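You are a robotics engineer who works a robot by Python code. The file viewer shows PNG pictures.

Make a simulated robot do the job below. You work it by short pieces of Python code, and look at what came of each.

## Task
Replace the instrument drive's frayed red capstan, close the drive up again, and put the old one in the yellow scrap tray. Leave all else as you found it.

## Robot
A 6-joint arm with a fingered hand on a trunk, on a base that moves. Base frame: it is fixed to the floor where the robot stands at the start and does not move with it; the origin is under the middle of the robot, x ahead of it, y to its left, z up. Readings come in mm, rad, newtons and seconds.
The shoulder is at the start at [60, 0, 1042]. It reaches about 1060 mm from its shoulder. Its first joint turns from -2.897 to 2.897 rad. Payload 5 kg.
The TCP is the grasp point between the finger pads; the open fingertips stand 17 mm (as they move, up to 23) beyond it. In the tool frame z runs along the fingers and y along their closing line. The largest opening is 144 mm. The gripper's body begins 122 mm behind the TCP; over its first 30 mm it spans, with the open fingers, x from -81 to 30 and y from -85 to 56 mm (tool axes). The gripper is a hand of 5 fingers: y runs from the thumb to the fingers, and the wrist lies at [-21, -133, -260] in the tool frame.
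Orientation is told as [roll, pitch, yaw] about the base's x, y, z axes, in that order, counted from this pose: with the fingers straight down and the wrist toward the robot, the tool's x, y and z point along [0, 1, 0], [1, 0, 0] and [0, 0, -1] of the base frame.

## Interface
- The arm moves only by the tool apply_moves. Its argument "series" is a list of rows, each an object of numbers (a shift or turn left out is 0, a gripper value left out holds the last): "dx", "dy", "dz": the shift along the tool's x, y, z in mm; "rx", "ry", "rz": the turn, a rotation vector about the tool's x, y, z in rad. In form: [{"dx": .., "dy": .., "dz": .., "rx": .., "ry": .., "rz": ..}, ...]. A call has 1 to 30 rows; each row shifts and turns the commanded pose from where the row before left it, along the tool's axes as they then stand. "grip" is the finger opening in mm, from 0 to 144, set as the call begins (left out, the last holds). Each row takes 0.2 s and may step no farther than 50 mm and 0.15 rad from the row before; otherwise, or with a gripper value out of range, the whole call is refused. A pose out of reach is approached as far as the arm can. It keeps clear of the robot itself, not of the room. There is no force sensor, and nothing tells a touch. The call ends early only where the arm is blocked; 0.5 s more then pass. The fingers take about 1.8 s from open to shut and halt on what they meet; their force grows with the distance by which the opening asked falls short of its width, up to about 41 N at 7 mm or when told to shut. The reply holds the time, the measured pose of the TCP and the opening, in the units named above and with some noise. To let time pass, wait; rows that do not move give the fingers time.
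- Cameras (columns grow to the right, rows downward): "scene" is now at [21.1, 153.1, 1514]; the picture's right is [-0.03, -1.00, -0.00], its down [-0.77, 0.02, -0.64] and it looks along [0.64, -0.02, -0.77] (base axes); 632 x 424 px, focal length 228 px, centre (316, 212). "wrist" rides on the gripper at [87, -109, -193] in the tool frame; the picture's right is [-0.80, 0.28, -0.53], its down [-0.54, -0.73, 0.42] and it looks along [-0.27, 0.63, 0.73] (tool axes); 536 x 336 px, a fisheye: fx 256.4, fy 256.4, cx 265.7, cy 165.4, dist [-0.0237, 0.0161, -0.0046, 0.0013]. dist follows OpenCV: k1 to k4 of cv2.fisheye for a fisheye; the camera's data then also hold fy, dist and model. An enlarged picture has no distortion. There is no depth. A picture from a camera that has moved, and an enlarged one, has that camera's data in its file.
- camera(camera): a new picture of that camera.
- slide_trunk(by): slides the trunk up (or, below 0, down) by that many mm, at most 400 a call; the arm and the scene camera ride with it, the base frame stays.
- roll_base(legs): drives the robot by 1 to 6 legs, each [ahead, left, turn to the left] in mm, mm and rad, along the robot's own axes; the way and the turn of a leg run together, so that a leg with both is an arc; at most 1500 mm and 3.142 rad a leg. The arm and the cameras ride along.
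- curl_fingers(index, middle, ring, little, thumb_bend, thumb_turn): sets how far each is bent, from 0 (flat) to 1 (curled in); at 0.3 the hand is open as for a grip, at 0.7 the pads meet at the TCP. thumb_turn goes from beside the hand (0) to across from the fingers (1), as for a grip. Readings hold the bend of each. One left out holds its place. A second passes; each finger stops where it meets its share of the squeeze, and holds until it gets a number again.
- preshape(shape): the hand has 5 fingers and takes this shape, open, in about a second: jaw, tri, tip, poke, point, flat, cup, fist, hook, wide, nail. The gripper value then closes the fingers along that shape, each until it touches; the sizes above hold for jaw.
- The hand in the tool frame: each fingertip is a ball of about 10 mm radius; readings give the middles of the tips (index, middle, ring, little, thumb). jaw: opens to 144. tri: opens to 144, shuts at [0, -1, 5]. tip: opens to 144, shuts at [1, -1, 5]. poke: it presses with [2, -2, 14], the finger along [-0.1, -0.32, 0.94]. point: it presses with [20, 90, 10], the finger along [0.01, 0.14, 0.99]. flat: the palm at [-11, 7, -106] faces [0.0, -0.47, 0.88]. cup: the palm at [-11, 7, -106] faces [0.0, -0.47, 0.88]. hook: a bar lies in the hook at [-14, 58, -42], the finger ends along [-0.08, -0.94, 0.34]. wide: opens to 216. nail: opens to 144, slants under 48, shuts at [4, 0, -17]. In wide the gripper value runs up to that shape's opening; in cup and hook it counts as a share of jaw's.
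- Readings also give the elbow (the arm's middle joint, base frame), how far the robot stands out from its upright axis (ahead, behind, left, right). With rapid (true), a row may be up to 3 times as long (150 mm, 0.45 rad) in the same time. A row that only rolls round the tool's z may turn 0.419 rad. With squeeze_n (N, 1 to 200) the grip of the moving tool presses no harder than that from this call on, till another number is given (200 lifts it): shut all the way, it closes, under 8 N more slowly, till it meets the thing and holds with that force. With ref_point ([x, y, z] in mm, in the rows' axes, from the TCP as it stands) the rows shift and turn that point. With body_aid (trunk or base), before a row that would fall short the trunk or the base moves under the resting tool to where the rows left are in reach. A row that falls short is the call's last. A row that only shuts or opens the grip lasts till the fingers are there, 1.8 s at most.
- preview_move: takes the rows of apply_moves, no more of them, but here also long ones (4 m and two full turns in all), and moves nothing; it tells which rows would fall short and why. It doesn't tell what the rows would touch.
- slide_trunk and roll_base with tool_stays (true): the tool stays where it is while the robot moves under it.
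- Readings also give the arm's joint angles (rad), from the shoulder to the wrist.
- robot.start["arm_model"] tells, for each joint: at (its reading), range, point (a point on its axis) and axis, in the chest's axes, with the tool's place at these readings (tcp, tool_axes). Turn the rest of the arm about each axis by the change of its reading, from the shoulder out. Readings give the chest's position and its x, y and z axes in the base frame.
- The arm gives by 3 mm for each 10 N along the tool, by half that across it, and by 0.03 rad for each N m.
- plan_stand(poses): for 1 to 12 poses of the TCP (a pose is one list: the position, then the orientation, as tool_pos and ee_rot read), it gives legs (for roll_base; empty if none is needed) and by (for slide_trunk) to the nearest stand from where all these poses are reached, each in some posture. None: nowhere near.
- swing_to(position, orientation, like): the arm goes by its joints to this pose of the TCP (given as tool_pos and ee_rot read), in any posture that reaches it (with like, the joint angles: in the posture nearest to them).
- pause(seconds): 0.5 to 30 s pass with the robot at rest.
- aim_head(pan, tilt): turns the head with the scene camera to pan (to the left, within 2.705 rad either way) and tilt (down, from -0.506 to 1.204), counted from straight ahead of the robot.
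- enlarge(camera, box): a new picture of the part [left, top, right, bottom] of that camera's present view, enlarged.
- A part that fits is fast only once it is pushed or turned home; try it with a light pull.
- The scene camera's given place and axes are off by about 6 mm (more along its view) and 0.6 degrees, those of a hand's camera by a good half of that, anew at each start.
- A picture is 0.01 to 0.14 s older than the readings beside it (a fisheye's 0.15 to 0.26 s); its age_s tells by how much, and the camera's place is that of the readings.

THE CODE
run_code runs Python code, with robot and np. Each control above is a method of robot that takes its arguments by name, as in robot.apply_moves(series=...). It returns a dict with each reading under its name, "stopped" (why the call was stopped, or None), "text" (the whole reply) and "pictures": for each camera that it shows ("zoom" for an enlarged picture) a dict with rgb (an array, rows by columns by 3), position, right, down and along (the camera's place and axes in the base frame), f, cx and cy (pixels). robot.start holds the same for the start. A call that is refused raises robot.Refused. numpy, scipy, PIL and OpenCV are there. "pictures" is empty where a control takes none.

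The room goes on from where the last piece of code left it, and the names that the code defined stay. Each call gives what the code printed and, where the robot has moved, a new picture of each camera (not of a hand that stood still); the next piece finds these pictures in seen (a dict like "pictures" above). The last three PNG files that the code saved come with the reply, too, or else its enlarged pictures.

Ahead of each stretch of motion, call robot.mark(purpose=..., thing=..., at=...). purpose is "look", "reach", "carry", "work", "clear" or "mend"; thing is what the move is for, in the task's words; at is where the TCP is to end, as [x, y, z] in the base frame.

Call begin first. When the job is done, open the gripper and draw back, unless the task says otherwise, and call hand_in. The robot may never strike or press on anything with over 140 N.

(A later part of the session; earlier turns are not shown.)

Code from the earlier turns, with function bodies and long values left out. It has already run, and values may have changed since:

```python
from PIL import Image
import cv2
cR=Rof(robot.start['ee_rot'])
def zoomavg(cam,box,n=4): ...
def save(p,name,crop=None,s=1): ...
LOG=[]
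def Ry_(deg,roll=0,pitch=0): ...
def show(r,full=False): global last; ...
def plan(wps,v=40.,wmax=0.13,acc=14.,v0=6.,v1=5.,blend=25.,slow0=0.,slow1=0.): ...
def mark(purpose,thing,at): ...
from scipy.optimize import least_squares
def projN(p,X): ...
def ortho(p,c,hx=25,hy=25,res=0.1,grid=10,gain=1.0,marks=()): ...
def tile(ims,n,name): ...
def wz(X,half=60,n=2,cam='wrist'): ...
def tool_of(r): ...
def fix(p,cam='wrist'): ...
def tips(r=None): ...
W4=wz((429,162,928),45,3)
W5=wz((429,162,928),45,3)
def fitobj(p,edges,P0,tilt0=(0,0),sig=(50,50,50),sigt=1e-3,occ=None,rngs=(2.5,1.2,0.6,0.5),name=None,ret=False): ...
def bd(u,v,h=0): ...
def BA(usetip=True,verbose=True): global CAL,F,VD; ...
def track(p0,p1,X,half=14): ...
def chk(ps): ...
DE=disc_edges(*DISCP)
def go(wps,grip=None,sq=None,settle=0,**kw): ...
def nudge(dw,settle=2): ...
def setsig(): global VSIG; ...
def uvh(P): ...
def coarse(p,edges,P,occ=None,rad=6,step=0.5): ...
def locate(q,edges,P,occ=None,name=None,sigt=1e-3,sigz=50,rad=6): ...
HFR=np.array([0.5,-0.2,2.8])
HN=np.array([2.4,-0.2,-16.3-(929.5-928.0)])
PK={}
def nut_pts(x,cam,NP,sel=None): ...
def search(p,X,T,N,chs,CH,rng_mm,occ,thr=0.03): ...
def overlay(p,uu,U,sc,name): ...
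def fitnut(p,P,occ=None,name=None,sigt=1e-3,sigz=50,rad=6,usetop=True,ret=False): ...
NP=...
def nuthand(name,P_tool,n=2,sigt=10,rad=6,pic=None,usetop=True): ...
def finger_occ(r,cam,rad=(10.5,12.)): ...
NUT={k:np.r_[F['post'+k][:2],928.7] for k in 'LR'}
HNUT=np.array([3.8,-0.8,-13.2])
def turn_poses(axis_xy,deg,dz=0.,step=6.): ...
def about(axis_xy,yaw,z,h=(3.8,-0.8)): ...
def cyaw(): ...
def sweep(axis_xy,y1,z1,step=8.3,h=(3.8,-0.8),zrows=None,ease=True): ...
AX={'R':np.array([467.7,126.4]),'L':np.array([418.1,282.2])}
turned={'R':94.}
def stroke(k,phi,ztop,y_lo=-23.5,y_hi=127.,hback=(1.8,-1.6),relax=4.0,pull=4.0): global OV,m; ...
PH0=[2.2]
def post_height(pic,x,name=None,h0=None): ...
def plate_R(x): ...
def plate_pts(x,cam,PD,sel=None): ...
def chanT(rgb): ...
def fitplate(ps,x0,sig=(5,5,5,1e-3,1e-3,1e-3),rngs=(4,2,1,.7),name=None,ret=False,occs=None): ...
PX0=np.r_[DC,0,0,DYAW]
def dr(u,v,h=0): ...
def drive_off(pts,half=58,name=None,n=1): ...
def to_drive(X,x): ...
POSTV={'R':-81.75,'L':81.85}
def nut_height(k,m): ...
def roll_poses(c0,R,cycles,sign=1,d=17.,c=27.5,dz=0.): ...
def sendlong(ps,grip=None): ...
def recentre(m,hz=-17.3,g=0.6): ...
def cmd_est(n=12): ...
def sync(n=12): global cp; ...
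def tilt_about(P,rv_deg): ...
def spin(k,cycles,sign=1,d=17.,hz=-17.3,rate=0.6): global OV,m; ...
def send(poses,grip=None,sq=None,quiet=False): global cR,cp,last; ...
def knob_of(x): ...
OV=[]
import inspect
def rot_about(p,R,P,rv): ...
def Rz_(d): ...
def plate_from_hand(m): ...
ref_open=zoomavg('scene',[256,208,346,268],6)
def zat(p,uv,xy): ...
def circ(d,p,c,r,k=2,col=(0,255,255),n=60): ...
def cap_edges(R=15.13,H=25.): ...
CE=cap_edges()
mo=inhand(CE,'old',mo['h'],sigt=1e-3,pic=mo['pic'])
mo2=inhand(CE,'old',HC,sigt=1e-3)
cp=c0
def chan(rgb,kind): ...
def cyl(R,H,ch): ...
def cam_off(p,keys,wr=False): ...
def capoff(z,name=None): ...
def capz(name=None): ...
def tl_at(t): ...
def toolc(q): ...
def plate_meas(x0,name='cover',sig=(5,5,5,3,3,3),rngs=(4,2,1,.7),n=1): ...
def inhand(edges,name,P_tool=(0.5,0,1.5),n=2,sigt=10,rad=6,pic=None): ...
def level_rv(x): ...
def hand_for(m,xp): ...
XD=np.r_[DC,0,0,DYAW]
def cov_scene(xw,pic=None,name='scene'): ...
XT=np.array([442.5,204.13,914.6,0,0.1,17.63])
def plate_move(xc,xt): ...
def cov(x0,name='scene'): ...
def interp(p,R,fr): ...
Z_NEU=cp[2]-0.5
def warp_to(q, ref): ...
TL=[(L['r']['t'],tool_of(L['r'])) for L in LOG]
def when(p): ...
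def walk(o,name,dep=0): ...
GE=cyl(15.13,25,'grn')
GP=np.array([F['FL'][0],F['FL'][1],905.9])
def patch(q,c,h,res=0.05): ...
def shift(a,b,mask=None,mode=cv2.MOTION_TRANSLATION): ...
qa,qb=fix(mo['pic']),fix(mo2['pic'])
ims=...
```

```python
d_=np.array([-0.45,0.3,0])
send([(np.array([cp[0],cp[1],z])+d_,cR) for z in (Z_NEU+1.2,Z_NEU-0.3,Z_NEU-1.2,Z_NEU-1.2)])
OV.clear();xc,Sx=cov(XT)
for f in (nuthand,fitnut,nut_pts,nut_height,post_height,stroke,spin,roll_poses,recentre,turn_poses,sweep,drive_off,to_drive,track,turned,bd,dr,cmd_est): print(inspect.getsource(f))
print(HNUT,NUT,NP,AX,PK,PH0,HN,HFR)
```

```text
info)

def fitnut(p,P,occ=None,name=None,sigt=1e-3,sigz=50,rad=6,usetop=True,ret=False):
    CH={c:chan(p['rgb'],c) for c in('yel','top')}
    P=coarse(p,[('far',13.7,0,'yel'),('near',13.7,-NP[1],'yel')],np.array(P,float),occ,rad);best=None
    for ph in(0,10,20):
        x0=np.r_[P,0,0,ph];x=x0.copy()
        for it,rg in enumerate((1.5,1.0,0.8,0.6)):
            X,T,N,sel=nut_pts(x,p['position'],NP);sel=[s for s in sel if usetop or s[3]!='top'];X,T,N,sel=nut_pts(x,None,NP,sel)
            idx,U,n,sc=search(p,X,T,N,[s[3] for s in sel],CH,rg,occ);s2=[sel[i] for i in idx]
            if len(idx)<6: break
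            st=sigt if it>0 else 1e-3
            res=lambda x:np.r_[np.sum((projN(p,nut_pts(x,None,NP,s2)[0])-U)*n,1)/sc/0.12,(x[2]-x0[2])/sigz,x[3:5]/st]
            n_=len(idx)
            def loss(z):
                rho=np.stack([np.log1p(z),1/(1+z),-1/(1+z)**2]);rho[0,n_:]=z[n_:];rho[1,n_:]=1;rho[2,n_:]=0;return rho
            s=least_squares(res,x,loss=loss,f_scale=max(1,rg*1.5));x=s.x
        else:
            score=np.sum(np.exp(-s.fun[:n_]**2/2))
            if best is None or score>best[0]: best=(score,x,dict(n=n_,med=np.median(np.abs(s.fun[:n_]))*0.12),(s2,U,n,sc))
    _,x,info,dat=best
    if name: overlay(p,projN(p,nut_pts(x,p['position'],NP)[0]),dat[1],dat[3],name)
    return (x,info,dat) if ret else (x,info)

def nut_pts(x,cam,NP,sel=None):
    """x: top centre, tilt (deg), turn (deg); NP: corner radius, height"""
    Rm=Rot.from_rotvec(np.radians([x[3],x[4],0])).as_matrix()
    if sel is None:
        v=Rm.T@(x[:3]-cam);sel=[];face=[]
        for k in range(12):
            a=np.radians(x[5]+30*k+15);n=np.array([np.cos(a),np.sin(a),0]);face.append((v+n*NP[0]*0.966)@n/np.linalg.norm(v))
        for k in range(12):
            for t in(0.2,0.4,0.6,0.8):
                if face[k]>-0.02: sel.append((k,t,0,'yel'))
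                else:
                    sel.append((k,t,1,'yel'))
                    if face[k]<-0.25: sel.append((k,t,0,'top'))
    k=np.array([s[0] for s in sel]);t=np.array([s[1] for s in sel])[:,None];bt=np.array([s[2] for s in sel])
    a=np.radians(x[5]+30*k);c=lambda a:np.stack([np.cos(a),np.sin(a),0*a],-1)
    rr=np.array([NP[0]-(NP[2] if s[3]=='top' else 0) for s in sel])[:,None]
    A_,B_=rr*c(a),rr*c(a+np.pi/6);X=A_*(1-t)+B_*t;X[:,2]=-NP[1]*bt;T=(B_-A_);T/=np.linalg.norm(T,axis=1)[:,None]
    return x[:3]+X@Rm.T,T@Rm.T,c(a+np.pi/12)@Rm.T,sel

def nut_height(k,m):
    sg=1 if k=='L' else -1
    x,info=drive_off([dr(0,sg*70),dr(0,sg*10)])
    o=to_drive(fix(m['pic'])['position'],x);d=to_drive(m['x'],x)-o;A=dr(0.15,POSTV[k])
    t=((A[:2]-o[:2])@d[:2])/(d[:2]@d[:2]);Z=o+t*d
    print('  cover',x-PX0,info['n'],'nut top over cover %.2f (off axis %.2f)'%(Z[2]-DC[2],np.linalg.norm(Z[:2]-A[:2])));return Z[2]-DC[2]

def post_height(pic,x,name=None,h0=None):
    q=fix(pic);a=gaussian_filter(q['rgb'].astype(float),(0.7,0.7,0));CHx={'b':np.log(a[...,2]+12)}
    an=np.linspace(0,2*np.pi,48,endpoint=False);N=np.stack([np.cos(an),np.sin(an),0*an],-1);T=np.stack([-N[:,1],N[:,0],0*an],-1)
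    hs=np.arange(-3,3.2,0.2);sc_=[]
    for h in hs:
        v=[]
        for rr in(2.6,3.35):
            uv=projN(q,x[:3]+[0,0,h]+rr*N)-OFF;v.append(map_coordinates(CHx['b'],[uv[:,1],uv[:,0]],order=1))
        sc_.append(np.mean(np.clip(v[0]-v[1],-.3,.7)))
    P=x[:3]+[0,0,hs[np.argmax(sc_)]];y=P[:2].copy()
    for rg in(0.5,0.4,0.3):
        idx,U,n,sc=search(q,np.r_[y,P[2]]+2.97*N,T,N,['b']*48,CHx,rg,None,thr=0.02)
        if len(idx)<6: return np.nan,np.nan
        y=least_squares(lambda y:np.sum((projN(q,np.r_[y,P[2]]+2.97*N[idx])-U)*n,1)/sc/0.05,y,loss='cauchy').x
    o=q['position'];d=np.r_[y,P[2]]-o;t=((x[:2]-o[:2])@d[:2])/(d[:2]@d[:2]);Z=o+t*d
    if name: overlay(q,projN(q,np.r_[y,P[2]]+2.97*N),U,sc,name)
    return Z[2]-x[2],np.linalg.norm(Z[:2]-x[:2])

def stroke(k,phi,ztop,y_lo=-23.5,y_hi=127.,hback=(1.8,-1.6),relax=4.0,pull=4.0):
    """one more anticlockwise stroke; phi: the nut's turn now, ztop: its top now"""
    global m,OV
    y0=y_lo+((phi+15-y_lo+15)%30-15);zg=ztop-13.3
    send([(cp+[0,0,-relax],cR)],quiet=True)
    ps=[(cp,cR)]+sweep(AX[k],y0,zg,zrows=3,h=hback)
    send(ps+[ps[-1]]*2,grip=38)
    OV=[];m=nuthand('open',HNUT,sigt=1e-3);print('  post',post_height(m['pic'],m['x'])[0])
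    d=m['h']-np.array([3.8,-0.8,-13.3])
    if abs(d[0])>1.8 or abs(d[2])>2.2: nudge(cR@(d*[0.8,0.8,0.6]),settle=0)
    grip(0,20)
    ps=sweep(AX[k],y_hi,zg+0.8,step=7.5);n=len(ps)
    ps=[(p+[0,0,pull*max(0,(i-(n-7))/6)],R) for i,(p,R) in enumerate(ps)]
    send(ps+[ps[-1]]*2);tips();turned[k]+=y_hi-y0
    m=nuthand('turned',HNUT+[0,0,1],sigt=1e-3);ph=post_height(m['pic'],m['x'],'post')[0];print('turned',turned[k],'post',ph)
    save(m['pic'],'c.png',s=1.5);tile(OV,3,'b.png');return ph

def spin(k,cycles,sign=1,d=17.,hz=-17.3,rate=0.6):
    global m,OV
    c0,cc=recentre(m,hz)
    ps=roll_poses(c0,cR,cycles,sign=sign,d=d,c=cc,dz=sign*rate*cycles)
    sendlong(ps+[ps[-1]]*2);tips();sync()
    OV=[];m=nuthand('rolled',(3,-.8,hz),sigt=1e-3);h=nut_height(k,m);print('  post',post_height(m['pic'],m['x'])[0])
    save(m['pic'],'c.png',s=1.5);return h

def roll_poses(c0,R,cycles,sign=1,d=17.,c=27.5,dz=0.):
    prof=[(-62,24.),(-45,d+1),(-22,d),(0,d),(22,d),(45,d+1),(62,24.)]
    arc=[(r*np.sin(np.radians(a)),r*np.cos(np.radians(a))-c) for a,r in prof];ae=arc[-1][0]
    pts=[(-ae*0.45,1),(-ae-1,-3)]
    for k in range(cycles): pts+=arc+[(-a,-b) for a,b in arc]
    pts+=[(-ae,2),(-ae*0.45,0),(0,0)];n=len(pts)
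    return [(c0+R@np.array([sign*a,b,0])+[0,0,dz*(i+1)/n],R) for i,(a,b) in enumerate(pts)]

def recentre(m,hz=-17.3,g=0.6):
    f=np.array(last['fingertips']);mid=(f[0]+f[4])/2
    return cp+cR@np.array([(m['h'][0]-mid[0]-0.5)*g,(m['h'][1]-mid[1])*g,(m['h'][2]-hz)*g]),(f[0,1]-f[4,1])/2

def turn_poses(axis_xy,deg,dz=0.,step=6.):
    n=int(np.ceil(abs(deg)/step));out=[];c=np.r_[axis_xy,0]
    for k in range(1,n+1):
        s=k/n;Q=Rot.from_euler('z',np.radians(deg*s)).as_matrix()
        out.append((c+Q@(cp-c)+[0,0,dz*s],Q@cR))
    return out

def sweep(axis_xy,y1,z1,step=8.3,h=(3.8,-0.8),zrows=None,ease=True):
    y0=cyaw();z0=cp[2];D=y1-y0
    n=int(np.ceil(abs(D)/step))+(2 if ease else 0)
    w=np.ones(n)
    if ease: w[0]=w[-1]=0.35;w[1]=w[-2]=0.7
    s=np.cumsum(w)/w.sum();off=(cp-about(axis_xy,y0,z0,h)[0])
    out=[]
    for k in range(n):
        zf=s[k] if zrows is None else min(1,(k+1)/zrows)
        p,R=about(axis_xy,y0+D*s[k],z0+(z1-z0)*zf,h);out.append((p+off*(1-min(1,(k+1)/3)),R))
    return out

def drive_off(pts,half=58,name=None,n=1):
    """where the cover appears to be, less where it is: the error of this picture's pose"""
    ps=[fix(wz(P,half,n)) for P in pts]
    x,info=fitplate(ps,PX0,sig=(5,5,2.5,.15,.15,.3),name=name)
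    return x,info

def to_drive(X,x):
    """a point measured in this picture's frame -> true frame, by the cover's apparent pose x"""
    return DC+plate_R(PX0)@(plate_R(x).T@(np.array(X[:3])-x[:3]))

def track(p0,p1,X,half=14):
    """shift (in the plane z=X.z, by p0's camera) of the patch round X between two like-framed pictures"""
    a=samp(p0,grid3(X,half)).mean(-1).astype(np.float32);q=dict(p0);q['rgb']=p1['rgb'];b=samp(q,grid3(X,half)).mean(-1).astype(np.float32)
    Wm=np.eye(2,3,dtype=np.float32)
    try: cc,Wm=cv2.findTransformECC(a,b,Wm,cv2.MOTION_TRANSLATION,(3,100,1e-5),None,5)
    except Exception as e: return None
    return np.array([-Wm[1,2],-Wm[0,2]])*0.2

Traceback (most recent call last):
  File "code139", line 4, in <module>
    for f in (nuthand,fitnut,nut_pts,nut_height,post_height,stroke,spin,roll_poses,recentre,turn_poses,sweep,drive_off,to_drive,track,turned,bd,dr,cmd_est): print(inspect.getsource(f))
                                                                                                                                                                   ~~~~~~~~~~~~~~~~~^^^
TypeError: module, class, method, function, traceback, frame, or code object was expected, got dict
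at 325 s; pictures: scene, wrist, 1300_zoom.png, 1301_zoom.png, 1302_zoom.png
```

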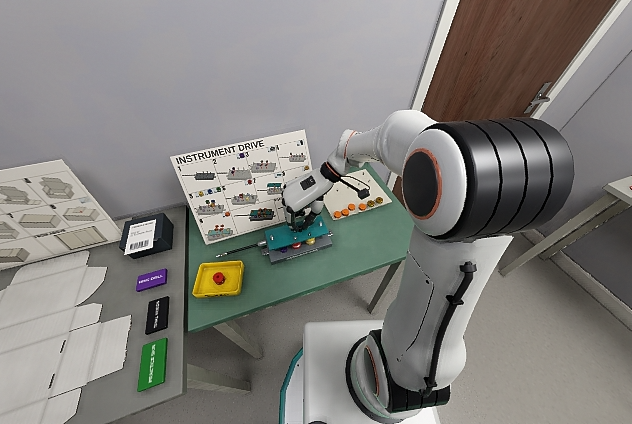

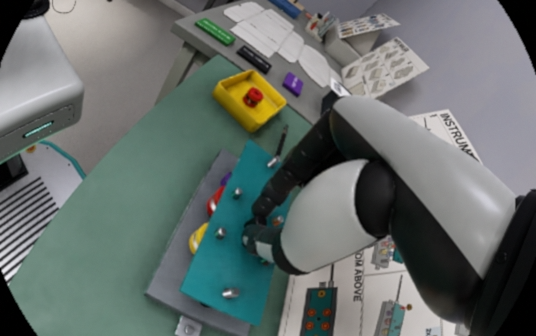

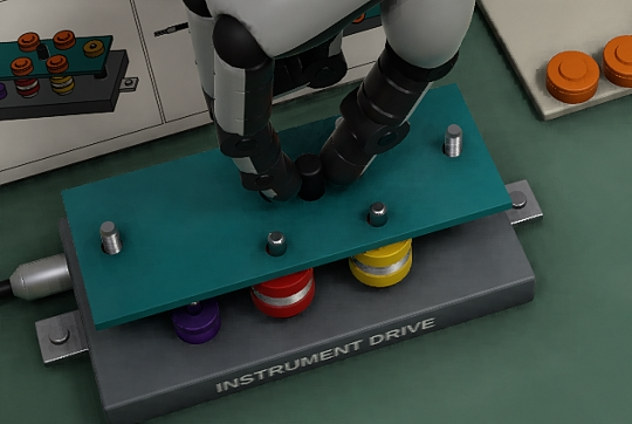

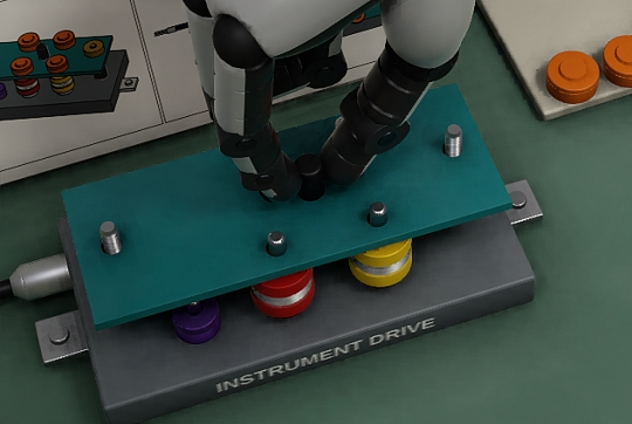

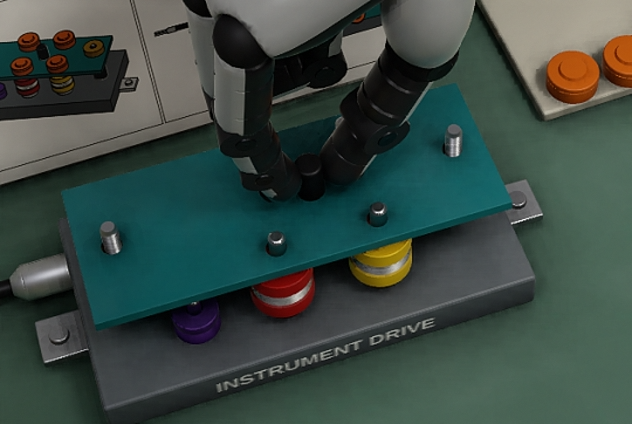

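```python
print(xc-XT);show(last)
print(HNUT,NP,AX,PK,PH0,turned,POSTV,PX0)
for L in LOG:
    r=L['r']
    if 110<r['t']<240: print(r['t'],L['cp'].round(1),(np.array(r['tool_pos'])-L['cp']).round(1),round(np.degrees(r['ee_rot'][2])),r['opening'],r['fingertips'][0],r['fingertips'][4])
Sb_=zoomavg('scene',[328,190,388,230],5);save(Sb_,'a.png',s=2)
```

```text
[ 0.48  0.6   0.43 -0.05  0.25  0.04]
t=324.5 pos=[446.7 194.2 934.6] cmd=[445.9  195.53 933.34] err=[ 0.8  -1.33  1.26] yaw=109.2 rerr=[-0.07 -0.06  0.18] open=8.6 stopped=None
[  3.8  -0.8 -13.2] [14.    8.08 -0.37] {'R': array([467.7, 126.4]), 'L': array([418.1, 282.2])} {'FL': array([551.7 ,  60.54, 870.48]), 'NL': array([561.73,  29.42, 870.49]), 'NR': array([587.87,   2.76, 870.67]), 'nutR': array([600.25, -74.87, 872.9 ,  -0.  ,   0.  ,  -2.34]), 'FR': array([587.18, -39.69, 871.22])} [2.2] {'R': 844.1000000000001} {'R': -81.75, 'L': 81.85} [442.81 204.13 914.43   0.     0.    17.65]
110.4 [470.3 129.3 921.3] [-0.2 -0.1 -5.3] 127 17.4 [3.9, 19.0, -14.4] [3.7, -21.7, -17.7]
116.9 [468.4 124.1 917. ] [-1.4 -1.9 -2.5] -25 38.7 [3.2, 29.2, -16.4] [1.8, -28.7, -17.3]
118.6 [468.4 124.1 917. ] [-0.6 -1.  -1.3] -25 19.5 [4.5, 19.2, -15.8] [3.2, -23.5, -18.1]
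124.0 [470.3 129.3 921.8] [-1.4  0.5 -4.2] 127 18.0 [3.9, 19.3, -15.3] [1.7, -22.0, -18.5]
130.4 [468.5 124.1 918.3] [ 0.  -0.3 -3.1] -23 38.7 [2.7, 29.4, -16.0] [2.9, -30.2, -18.3]
130.9 [467.3 122.8 919.2] [-1.2 -1.2 -2.8] -23 38.7 [2.7, 29.4, -16.0] [2.9, -30.2, -18.3]
132.6 [467.3 122.8 919.2] [-1.1 -0.7 -2.3] -23 19.6 [4.5, 19.5, -16.1] [2.8, -21.6, -17.5]
137.9 [470.3 129.3 923.1] [ 2.   1.  -5.2] 127 18.2 [4.0, 20.1, -15.6] [2.7, -21.1, -17.9]
144.3 [467.7 123.4 919.3] [-0.  -1.1 -1.5] -23 38.4 [2.7, 29.7, -16.3] [2.3, -30.4, -18.0]
145.8 [467.7 123.4 919.3] [-0.3 -1.4 -1.2] -23 20.0 [4.1, 18.3, -16.1] [3.6, -22.6, -18.7]
151.0 [470.3 129.3 924.1] [-0.1  0.3 -3.3] 127 17.3 [3.7, 19.0, -15.5] [1.6, -22.4, -17.6]
155.8 [469.7 124.3 916. ] [ 1.3 -0.5 -2.6] 28 34.9 [3.3, 28.1, -16.3] [3.3, -29.0, -17.9]
159.9 [469.  124.2 918. ] [ 0.6 -1.5 -2.3] 28 34.1 [2.8, 26.7, -15.7] [3.0, -28.2, -18.2]
164.0 [469.4 125.7 918. ] [ 1.6 -1.5 -3.4] 28 33.0 [2.8, 26.7, -15.7] [3.0, -28.2, -18.2]
168.3 [468.3 126.  918.4] [ 1.5  0.1 -4.1] 28 32.5 [2.8, 26.7, -15.7] [3.0, -28.2, -18.2]
178.8 [467.9 124.9 919.6] [ 1.3 -0.7 -5.1] 28 33.0 [2.8, 26.7, -15.7] [2.9, -27.9, -17.6]
179.5 [467.8 123.9 924.8] [ 0.6 -0.5 -5.3] 28 33.0 [2.8, 26.7, -15.7] [2.9, -27.9, -17.6]
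180.8 [467.8 123.9 924.8] [ 1.8 -0.1 -5.4] 28 21.6 [3.4, 20.2, -16.0] [4.0, -21.5, -19.9]
182.0 [467.8 123.9 929.3] [ 1.4 -0.5 -7. ] 28 20.0 [3.4, 20.2, -16.0] [4.9, -22.2, -17.9]
183.5 [468.1 122.9 929.2] [ 0.6 -0.3 -0. ] 28 19.5 [3.4, 20.2, -16.0] [4.9, -22.2, -17.9]
187.8 [603.3 -77.3 859.8] [1.1 0.6 0.5] 38 19.4 [3.7, 19.2, -16.3] [4.9, -22.2, -17.9]
188.7 [603.5 -77.4 856.8] [ 0.6 -0.2  2.3] 38 20.1 [3.7, 19.2, -16.3] [4.9, -22.2, -17.9]
190.4 [603.5 -77.4 898.8] [-1.5  1.3 -1.5] 38 38.0 [3.3, 28.4, -16.0] [3.3, -30.0, -18.3]
194.7 [419.1 278.5 916.5] [ 0.3  0.1 -0.5] 3 38.0 [3.3, 28.4, -16.0] [2.2, -30.6, -17.8]
196.2 [419.6 278.7 916. ] [0.3 0.4 0. ] 3 20.1 [3.5, 18.2, -15.2] [3.0, -23.0, -17.6]
198.0 [420.7 279.7 916.1] [1.2 0.8 2.1] 33 19.5 [3.5, 18.2, -15.2] [2.7, -21.9, -18.1]
199.6 [420.7 279.7 915.6] [-0.5  0.  -0.5] 33 34.3 [2.6, 27.5, -15.6] [2.7, -29.1, -16.7]
209.9 [421.4 280.8 914.5] [-0.   0.7 -0.4] 32 33.6 [3.0, 27.4, -16.1] [3.0, -28.2, -17.3]
220.3 [420.5 279.3 916.8] [ 2.2 -0.4 -1.9] 32 34.5 [3.0, 27.4, -16.1] [3.2, -27.4, -17.4]
221.0 [419.2 281.5 918.5] [-0.  -0.2  0.4] 32 34.5 [3.0, 27.4, -16.1] [3.2, -27.4, -17.4]
222.1 [419.2 281.5 918.5] [1.7 0.4 0.1] 32 22.8 [4.0, 19.3, -17.1] [3.4, -22.0, -19.9]
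224.1 [420.1 282.9 923.8] [ 0.7 -1.  -2. ] 58 18.6 [4.3, 19.2, -15.3] [2.6, -22.5, -18.1]
226.6 [420.2 286.7 924.1] [ 1.2 -1.3 -1. ] 113 17.3 [4.6, 18.5, -14.2] [4.0, -21.6, -17.3]
231.4 [ 616.7 -111.   860.7] [ 1.9 -0.1  1. ] 38 16.5 [4.2, 18.7, -14.0] [3.0, -22.6, -17.0]
232.0 [ 617.2 -111.1  859.4] [ 1.7 -0.1  2. ] 38 16.5 [3.4, 19.0, -15.0] [3.0, -22.6, -17.0]
234.3 [ 617.2 -111.1  907.4] [-0.7  0.9 -0.7] 38 37.2 [3.1, 28.5, -15.7] [2.8, -29.6, -17.2]
235.2 [ 617.2 -111.1  907.4] [-0.7  0.9 -0.7] 38 138.3 [-0.1, 80.0, 4.1] [0.1, -82.2, 2.6]
239.0 [446.9 193.4 942.1] [-1.4  0.8 -0.5] 108 27.9 [0.5, 23.9, 5.5] [0.7, -25.0, 3.7]
at 325 s; pictures: a.png
```

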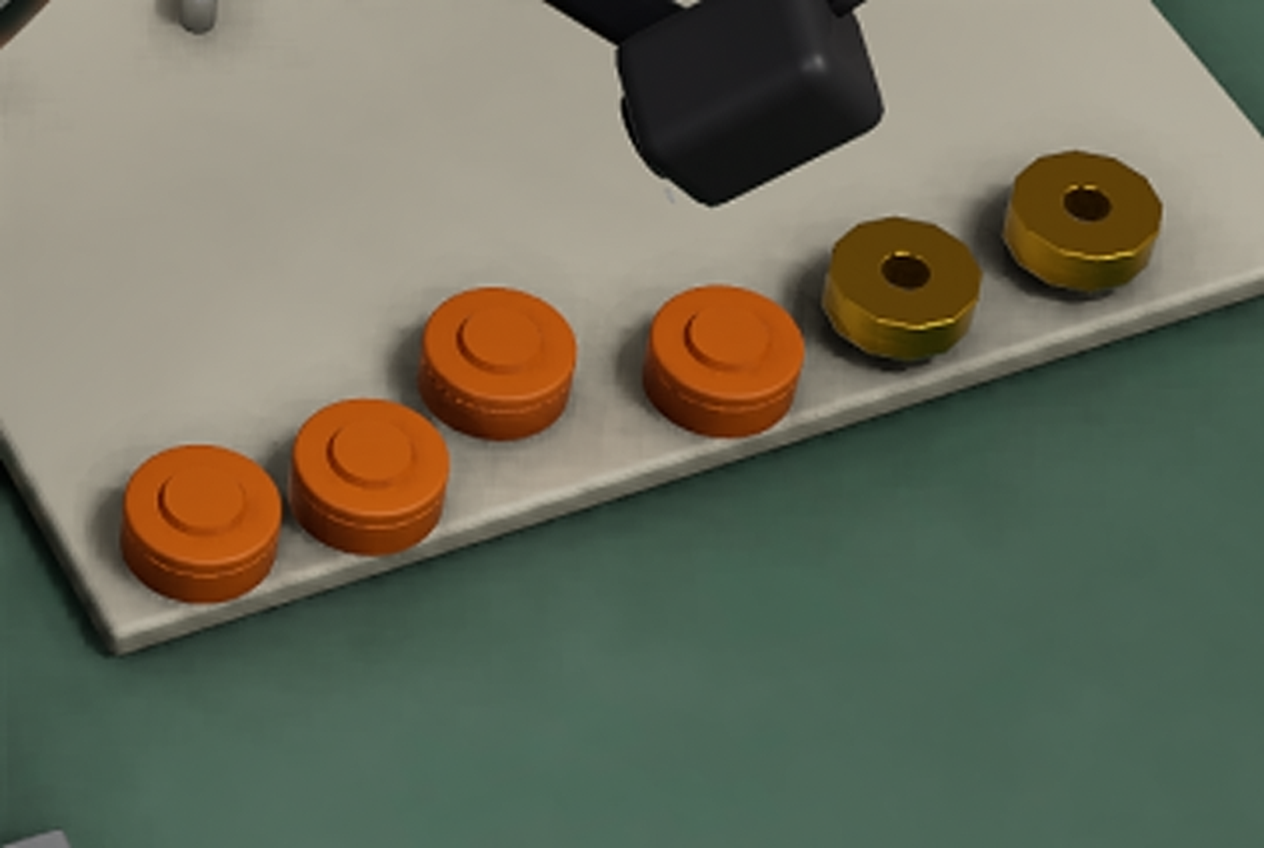

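```python
def nuthand(name,P_tool,n=2,sigt=10,rad=6,pic=None,usetop=True):
    tp,tR=tool_of(last);P=tp+tR@np.array(P_tool,float)
    p=pic or wz(P+[0,0,-4],42,n);q=fix(p);tp,tR=toolc(q)
    x,info=fitnut(q,tp+tR@np.array(P_tool,float),finger_occ(last,q['position']),name,sigt,rad=rad,usetop=usetop)
    h=tR.T@(x[:3]-tp);print(name,'world',x,'tool',h,'tcp by cam',tp,'n',info['n'],'med %.3f'%info['med']);return dict(x=x,h=h,pic=p,info=info)
Sq=fix(Sb_,'scene');OV.clear()
NUTP={}
for k,P in (('R',[600.3,-74.9,872.9]),('L',[616,-110,872.9])):
    x,info=fitnut(Sq,P,None,k,1e-3,sigz=.01,usetop=False);NUTP[k]=x;print(k,x,info)
DISCB={}
for k in ('FL','NL','NR','FR'):
    x,info=locate(Sq,DE,np.r_[PK[k][:2],871.2],None,k,sigz=.01,rad=3);DISCB[k]=x[:3];print(k,x,info)
tile(OV,3,'c.png')
mark('clear','cover',cp+[0,0,32])
c0=cp.copy()
send([(c0+[0,0,1.5],cR),(c0+[0,0,3.5],cR),(c0+[0,0,9],cR),(c0+[0,0,19],cR),(c0+[2,-6,29],cR),(c0+[4,-12,34],cR)],grip=28)
r=robot.preshape(shape='nail');show(r)
YB=38
G_=NUTP['L'][:3]-Ry_(YB)@HNUT;print(G_)
mark('reach','left brass nut',G_)
ps=plan([([560,-10,962],Ry_(62)),([G_[0],G_[1],912],Ry_(YB)),(G_+[0,0,1.5],Ry_(YB))],v=42,v0=8,v1=4,slow1=8,blend=30);chk(ps)
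send(ps+[ps[-1]]*2,grip=38);tips()
OV.clear();m=nuthand('nutL',HNUT+[0,0,1.5],sigt=1e-3);save(m['pic'],'a.png');tile(OV,1,'b.png')
```

```text
R [599.66 -74.38 872.9   -0.    -0.    -1.45] {'n': 46, 'med': np.float64(0.0703427690085711)}
L [ 615.38 -111.11  872.9    -0.     -0.     -2.28] {'n': 47, 'med': np.float64(0.06275574551325973)}
FL [551.88  58.51 871.2    0.     0.  ] {'n': 134, 'med': np.float64(0.09666850932050317)}
NL [561.84  27.54 871.2    0.     0.  ] {'n': 131, 'med': np.float64(0.11344930454657726)}
NR [587.85   1.05 871.2    0.     0.  ] {'n': 124, 'med': np.float64(0.09484788224031596)}
FR [587.05 -40.18 871.2    0.     0.  ] {'n': 127, 'med': np.float64(0.09662264200215688)}
t=326.2 pos=[449.3 183.1 967.1] cmd=[449.93 183.49 967.38] err=[-0.63 -0.39 -0.28] yaw=109.2 rerr=[ 0.18 -0.09  0.16] open=29.7 stopped=None
t=327.1 pos=[448.9 182.7 967.4] cmd=[449.93 183.49 967.38] err=[-1.03 -0.79  0.02] yaw=109.1 rerr=[ 0.09 -0.01  0.06] open=138.1 stopped=None
[ 618.35 -113.61  859.7 ]
rows 15 q4max 1.97 q6min 0.89 maxstep [0.06 0.05 0.   0.02 0.05 0.09 0.1 ] end [ 0.43  0.4   0.    1.87  0.65  0.89 -1.95]
t=331.5 pos=[ 618.2 -114.4  861.1] cmd=[ 618.37 -113.64  861.17] err=[-0.17 -0.76 -0.07] yaw=38.3 rerr=[0.02 0.16 0.32] open=39.4 stopped=None
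index [640.58 -94.45 877.14] thumb [ 593.63 -131.96  879.06] mid [ 617.11 -113.2   878.1 ] | tool [  1.8  29.9 -16.1] [  1.5 -30.2 -17.9]
nutL world [ 615.33 -110.81  873.36   -0.      0.     -2.35] tool [  4.43   0.64 -12.27] tcp by cam [ 617.54 -114.68  861.09] n 50 med 0.062
at 332 s; pictures: scene, wrist, c.png, a.png, b.png
```

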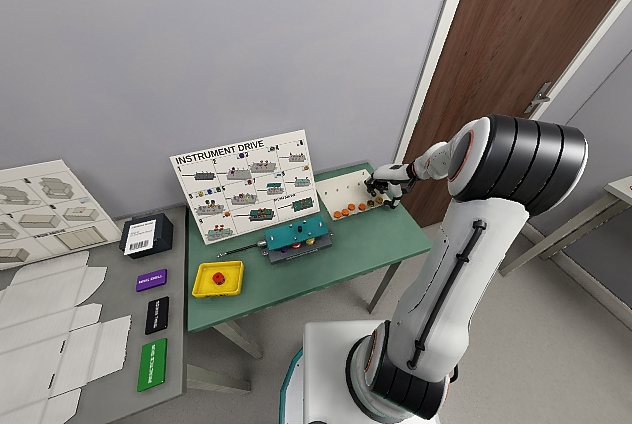

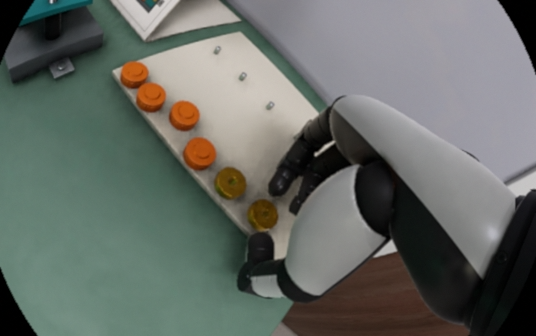

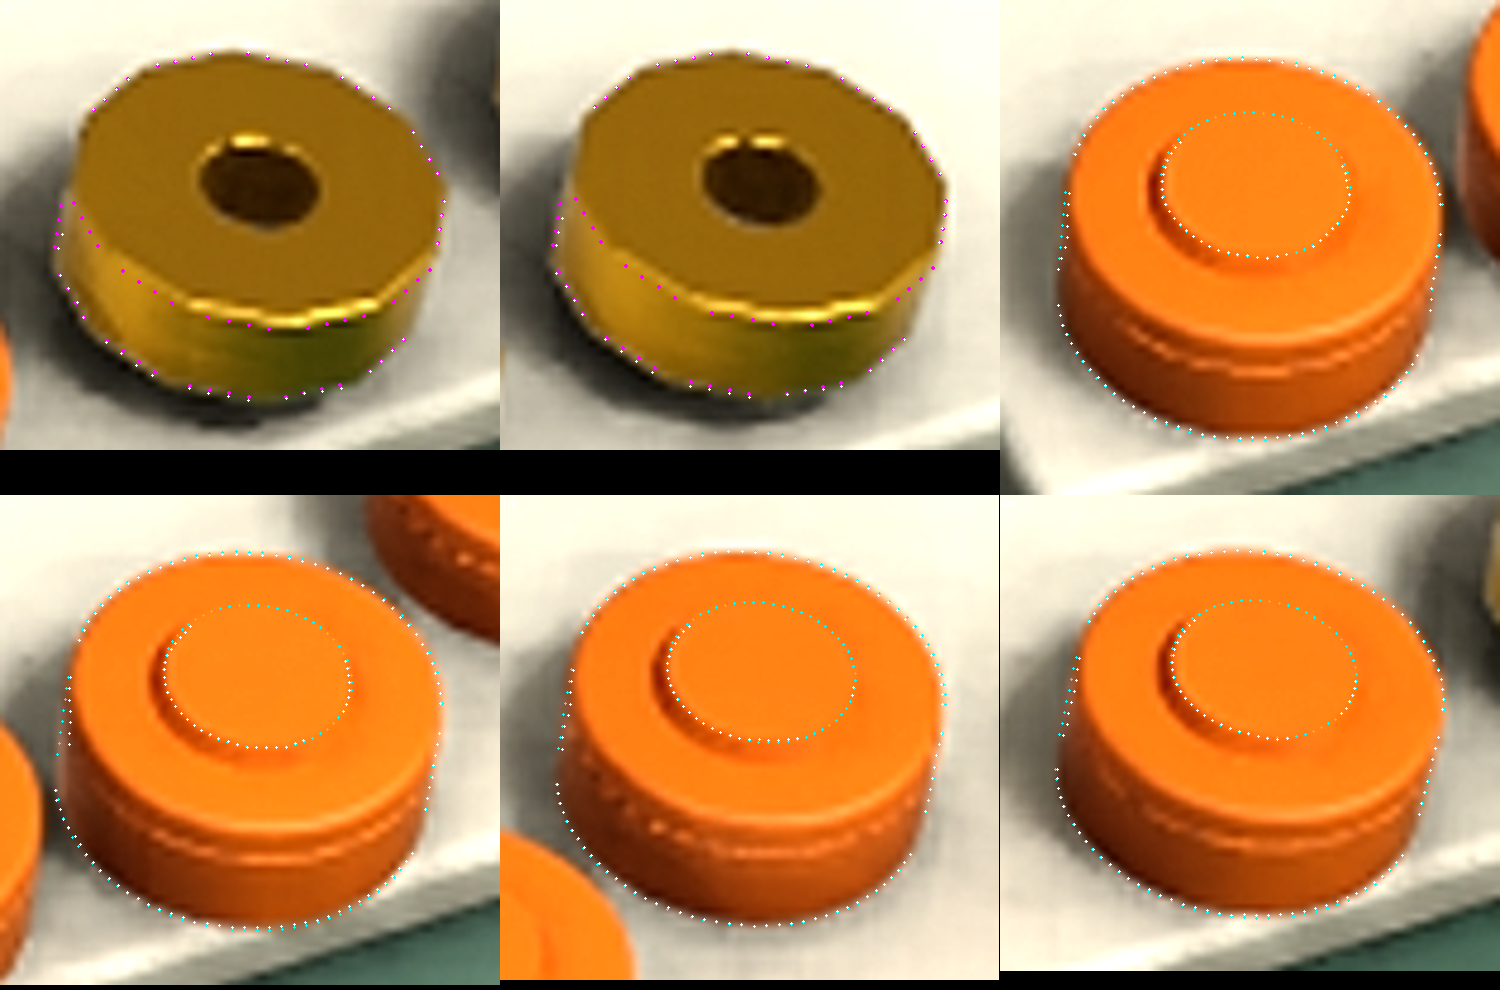

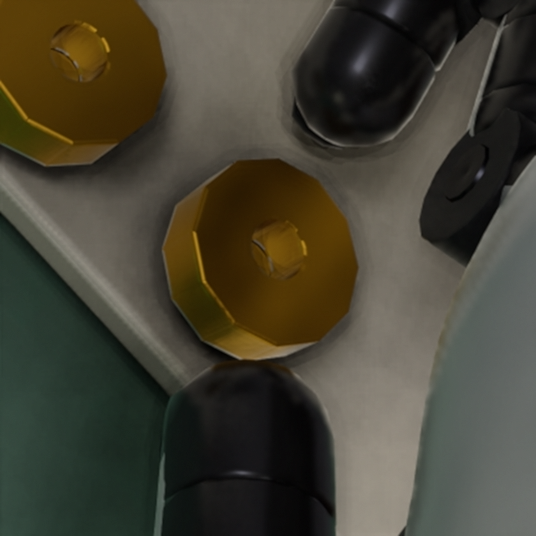

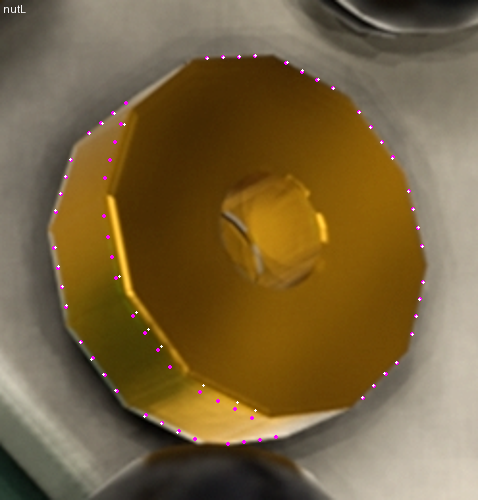

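```python
d_=m['h']-HNUT
Pn_=cp+cR@np.array([3.8,-0.8,0])+cR@(d_*[0.8,0.8,0.9])
R_=Ry_(42);tgt=Pn_-R_@np.array([3.8,-0.8,0])
send([(tgt,R_)]*2,quiet=True)
send([(tgt,R_)],grip=0,sq=15);tips()
YS=122
G_,R2_=about(AX['L'],YS,936.5)
mark('carry','left brass nut',about(AX['L'],YS,920)[0])
ps=plan([(cp+[0,0,45],cR),([530,40,958],Ry_(80)),([440,215,958],Ry_(114)),(G_+[0,0,18],R2_),(G_,R2_)],v=42,v0=5,slow0=4,v1=4,slow1=4,blend=25);chk(ps)
print(np.array([p for p,R in ps]).round(0).tolist())
```

```text
t=333.7 pos=[ 619.  -112.3  859.8] cmd=[ 619.1  -112.31  860.37] err=[-0.1   0.01 -0.57] yaw=42.0 rerr=[-0.15  0.17 -0.02] open=18.5 stopped=None
index [629.84 -96.89 876.03] thumb [ 598.99 -126.28  877.2 ] mid [ 614.41 -111.59  876.61] | tool [  4.2  18.3 -16.3] [  3.  -24.3 -17.3]
rows 18 q4max 1.96 q6min 0.95 maxstep [0.09 0.04 0.   0.03 0.04 0.07 0.08] end [-0.39  0.22  0.    1.9   0.26  1.46 -2.47]
[[619.0, -112.0, 865.0], [619.0, -112.0, 879.0], [617.0, -109.0, 901.0], [604.0, -86.0, 914.0], [587.0, -58.0, 924.0], [571.0, -30.0, 934.0], [554.0, -2.0, 944.0], [538.0, 27.0, 953.0], [520.0, 59.0, 958.0], [502.0, 94.0, 958.0], [484.0, 129.0, 958.0], [466.0, 164.0, 958.0], [448.0, 200.0, 958.0], [434.0, 237.0, 957.0], [425.0, 269.0, 955.0], [421.0, 285.0, 949.0], [421.0, 285.0, 940.0], [421.0, 285.0, 936.0]]
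at 334 s; pictures: scene, wrist
```

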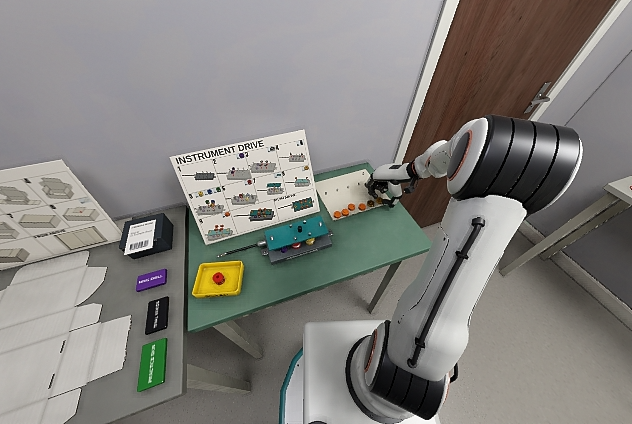

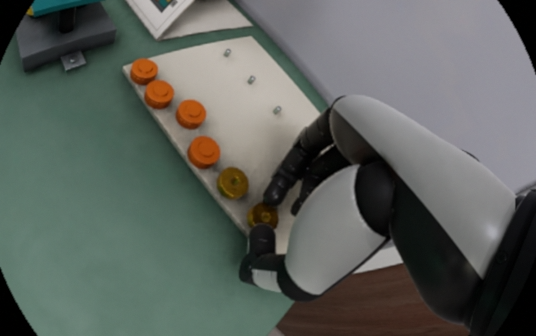

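```python
send(ps+[ps[-1]]*2);tips()
OV.clear();m=nuthand('nutL',HNUT,sigt=8);save(wz(m['x'][:3]-[0,0,15],55,2),'a.png')
Sx=fix(zoomavg('scene',[246,218,294,250],4),'scene');save(Sx,'b.png',s=1.5)
x,info=fitnut(Sx,m['x'][:3],finger_occ(last,Sx['position']),'scene',1e-3,sigz=.01,usetop=False);print('scene',x,info)
tile(OV,2,'c.png')
```

```text
t=338.7 pos=[418.9 285.8 935.6] cmd=[420.96 284.89 936.55] err=[-2.06  0.91 -0.95] yaw=122.0 rerr=[0.09 0.19 0.09] open=15.6 stopped=None
index [407.12 298.08 950.26] thumb [429.59 263.88 952.43] mid [418.36 280.98 951.34] | tool [  3.5  16.7 -14.6] [  2.6 -24.2 -16.9]
nutL world [417.28 280.68 947.99   4.08   0.47  19.88] tool [  3.49  -3.39 -11.67] tcp by cam [418.4  285.42 936.32] n 38 med 0.044
scene [416.96 279.92 947.99   0.    -0.    17.16] {'n': 31, 'med': np.float64(0.13313581750318576)}
at 339 s; pictures: scene, wrist, a.png, b.png, c.png
```

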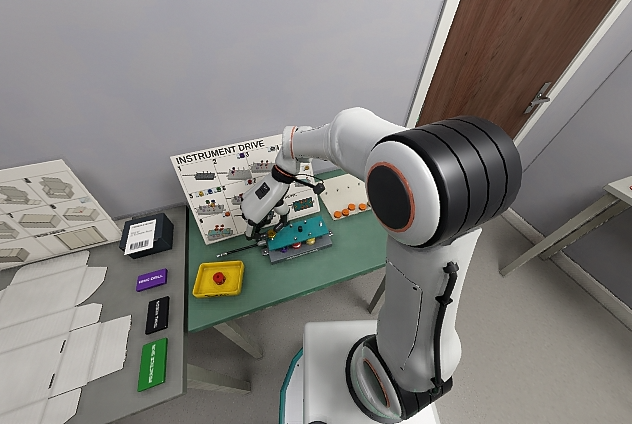

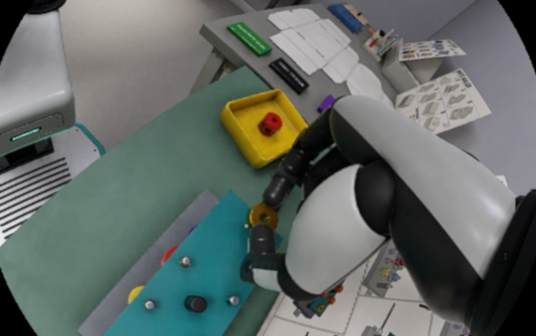

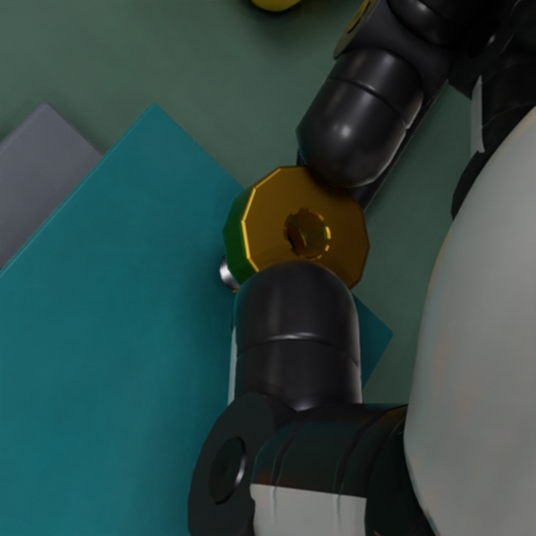

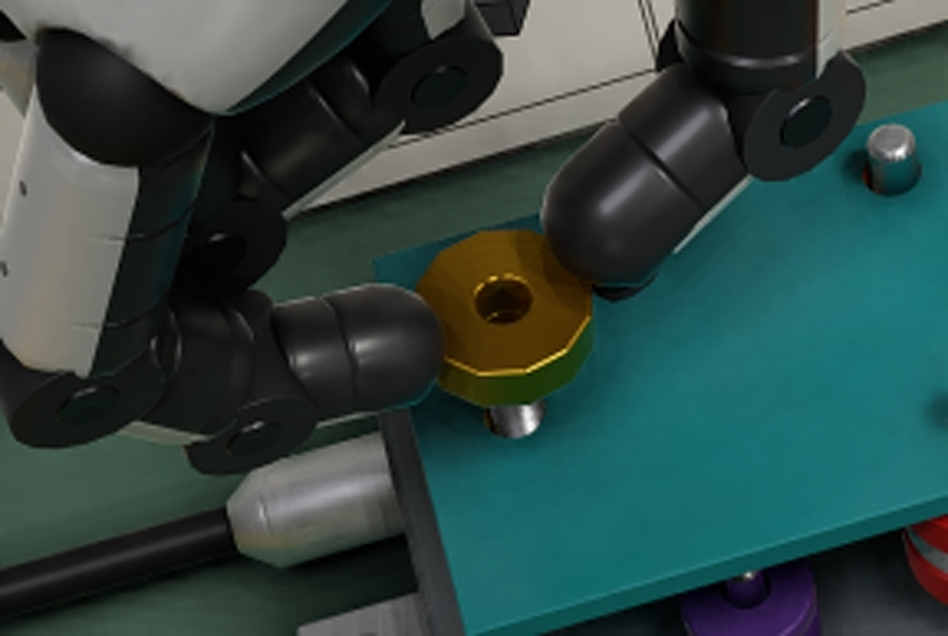

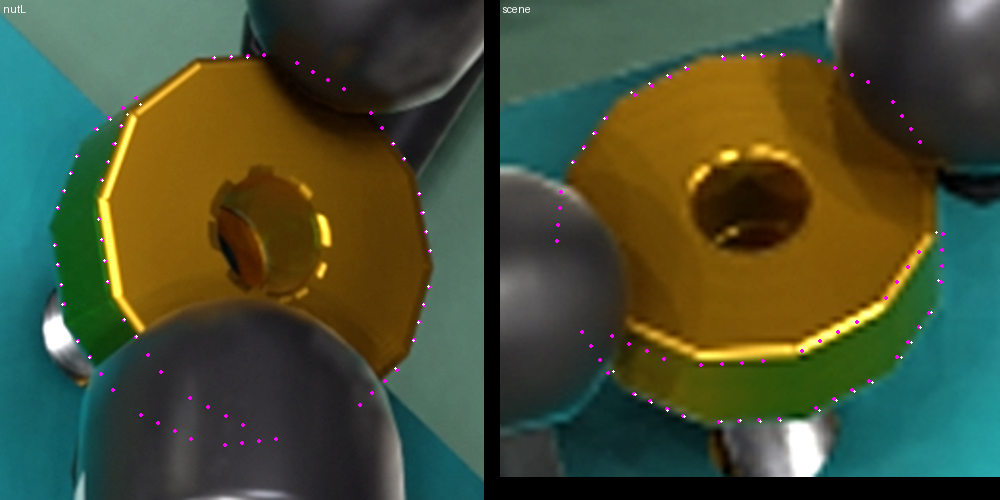

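```python
def wrist_fixed(q,pts,xcov):
    """correct the wrist picture's pose by where the cover appears"""
    ps=[fix(wz(P,58,1)) for P in pts]
    x,info=fitplate(ps,xcov,sig=(5,5,2.5,.15,.15,.3),occs=[finger_occ(last,ps[0]['position'])]*len(ps))
    Q=plate_R(xcov)@plate_R(x).T;q=dict(q);q['position']=xcov[:3]+Q@(q['position']-x[:3])
    for k in('right','down','along'): q[k]=Q@np.array(q[k])
    print('  wrist off',x-xcov,info['n']);return q
def nut2(views,x0,occs,name=None,sigt=8):
    x=np.array(x0,float);CHs=[{c:chan(p['rgb'],c) for c in('yel','top')} for p in views]
    for rg in (2,1.2,.8,.6):
        D=[]
        for j,(p,CH) in enumerate(zip(views,CHs)):
            X,T,N,sel=nut_pts(x,p['position'],NP);sel=[s for s in sel if s[3]!='top'];X,T,N,sel=nut_pts(x,None,NP,sel)
            idx,U,n,sc=search(p,X,T,N,[s[3] for s in sel],CH,rg,occs[j])
            if len(idx): D.append((p,[sel[i] for i in idx],U,n,sc))
        n_=sum(len(d[1]) for d in D)
        res=lambda x:np.concatenate([np.sum((projN(p,nut_pts(x,None,NP,s2)[0])-U)*n,1)/sc/0.12 for p,s2,U,n,sc in D]+[x[3:5]/sigt])
        def loss(z):
            rho=np.stack([np.log1p(z),1/(1+z),-1/(1+z)**2]);rho[0,n_:]=z[n_:];rho[1,n_:]=1;rho[2,n_:]=0;return rho
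        s=least_squares(res,x,loss=loss,f_scale=max(1,rg*1.5));x=s.x
    if name:
        for p,s2,U,n,sc in D: overlay(p,projN(p,nut_pts(x,p['position'],NP)[0]),U,sc,name)
    return x,dict(n=[len(d[1]) for d in D],med=np.median(np.abs(s.fun[:n_]))*.12)
Sc2=fix(zoomavg('scene',[256,208,346,268],3),'scene')
xcv,i_=fitplate([Sc2],XD,sig=(5,5,.01,1e-3,1e-3,3),occs=[finger_occ(last,Sc2['position'])]);print(xcv,i_)
XCOV=xcv.copy()
Wf=wrist_fixed(fix(m['pic']),[dr(0,70),dr(0,10)],XCOV)
OV.clear()
x2,i_=nut2([Wf,Sx],np.r_[m['x'][:3],0,0,m['x'][5]],[finger_occ(last,Wf['position'],),finger_occ(last,Sx['position'])],'nut');print(x2,i_)
So=fix(ref_open,'scene');ims=[]
for k in 'LR': ims.append(ortho(So,[*AX[k],931.1],8,8,0.035,grid=0,gain=1.5,marks=[(*AX[k],3)]))
tile(OV+ims,4,'c.png')
```

```text
[443.21 204.7  914.43  -0.     0.    17.64] {'n': array([31, 16, 50, 24]), 'med': np.float64(0.03488431631773847)}
  wrist off [-0.52  1.7   0.46 -0.07 -0.11 -0.16] [24 12 43  0]
[417.71 279.84 946.68   3.42  -1.56  18.95] {'n': [29, 32], 'med': np.float64(0.08995110632406257)}
at 339 s; pictures: c.png
```

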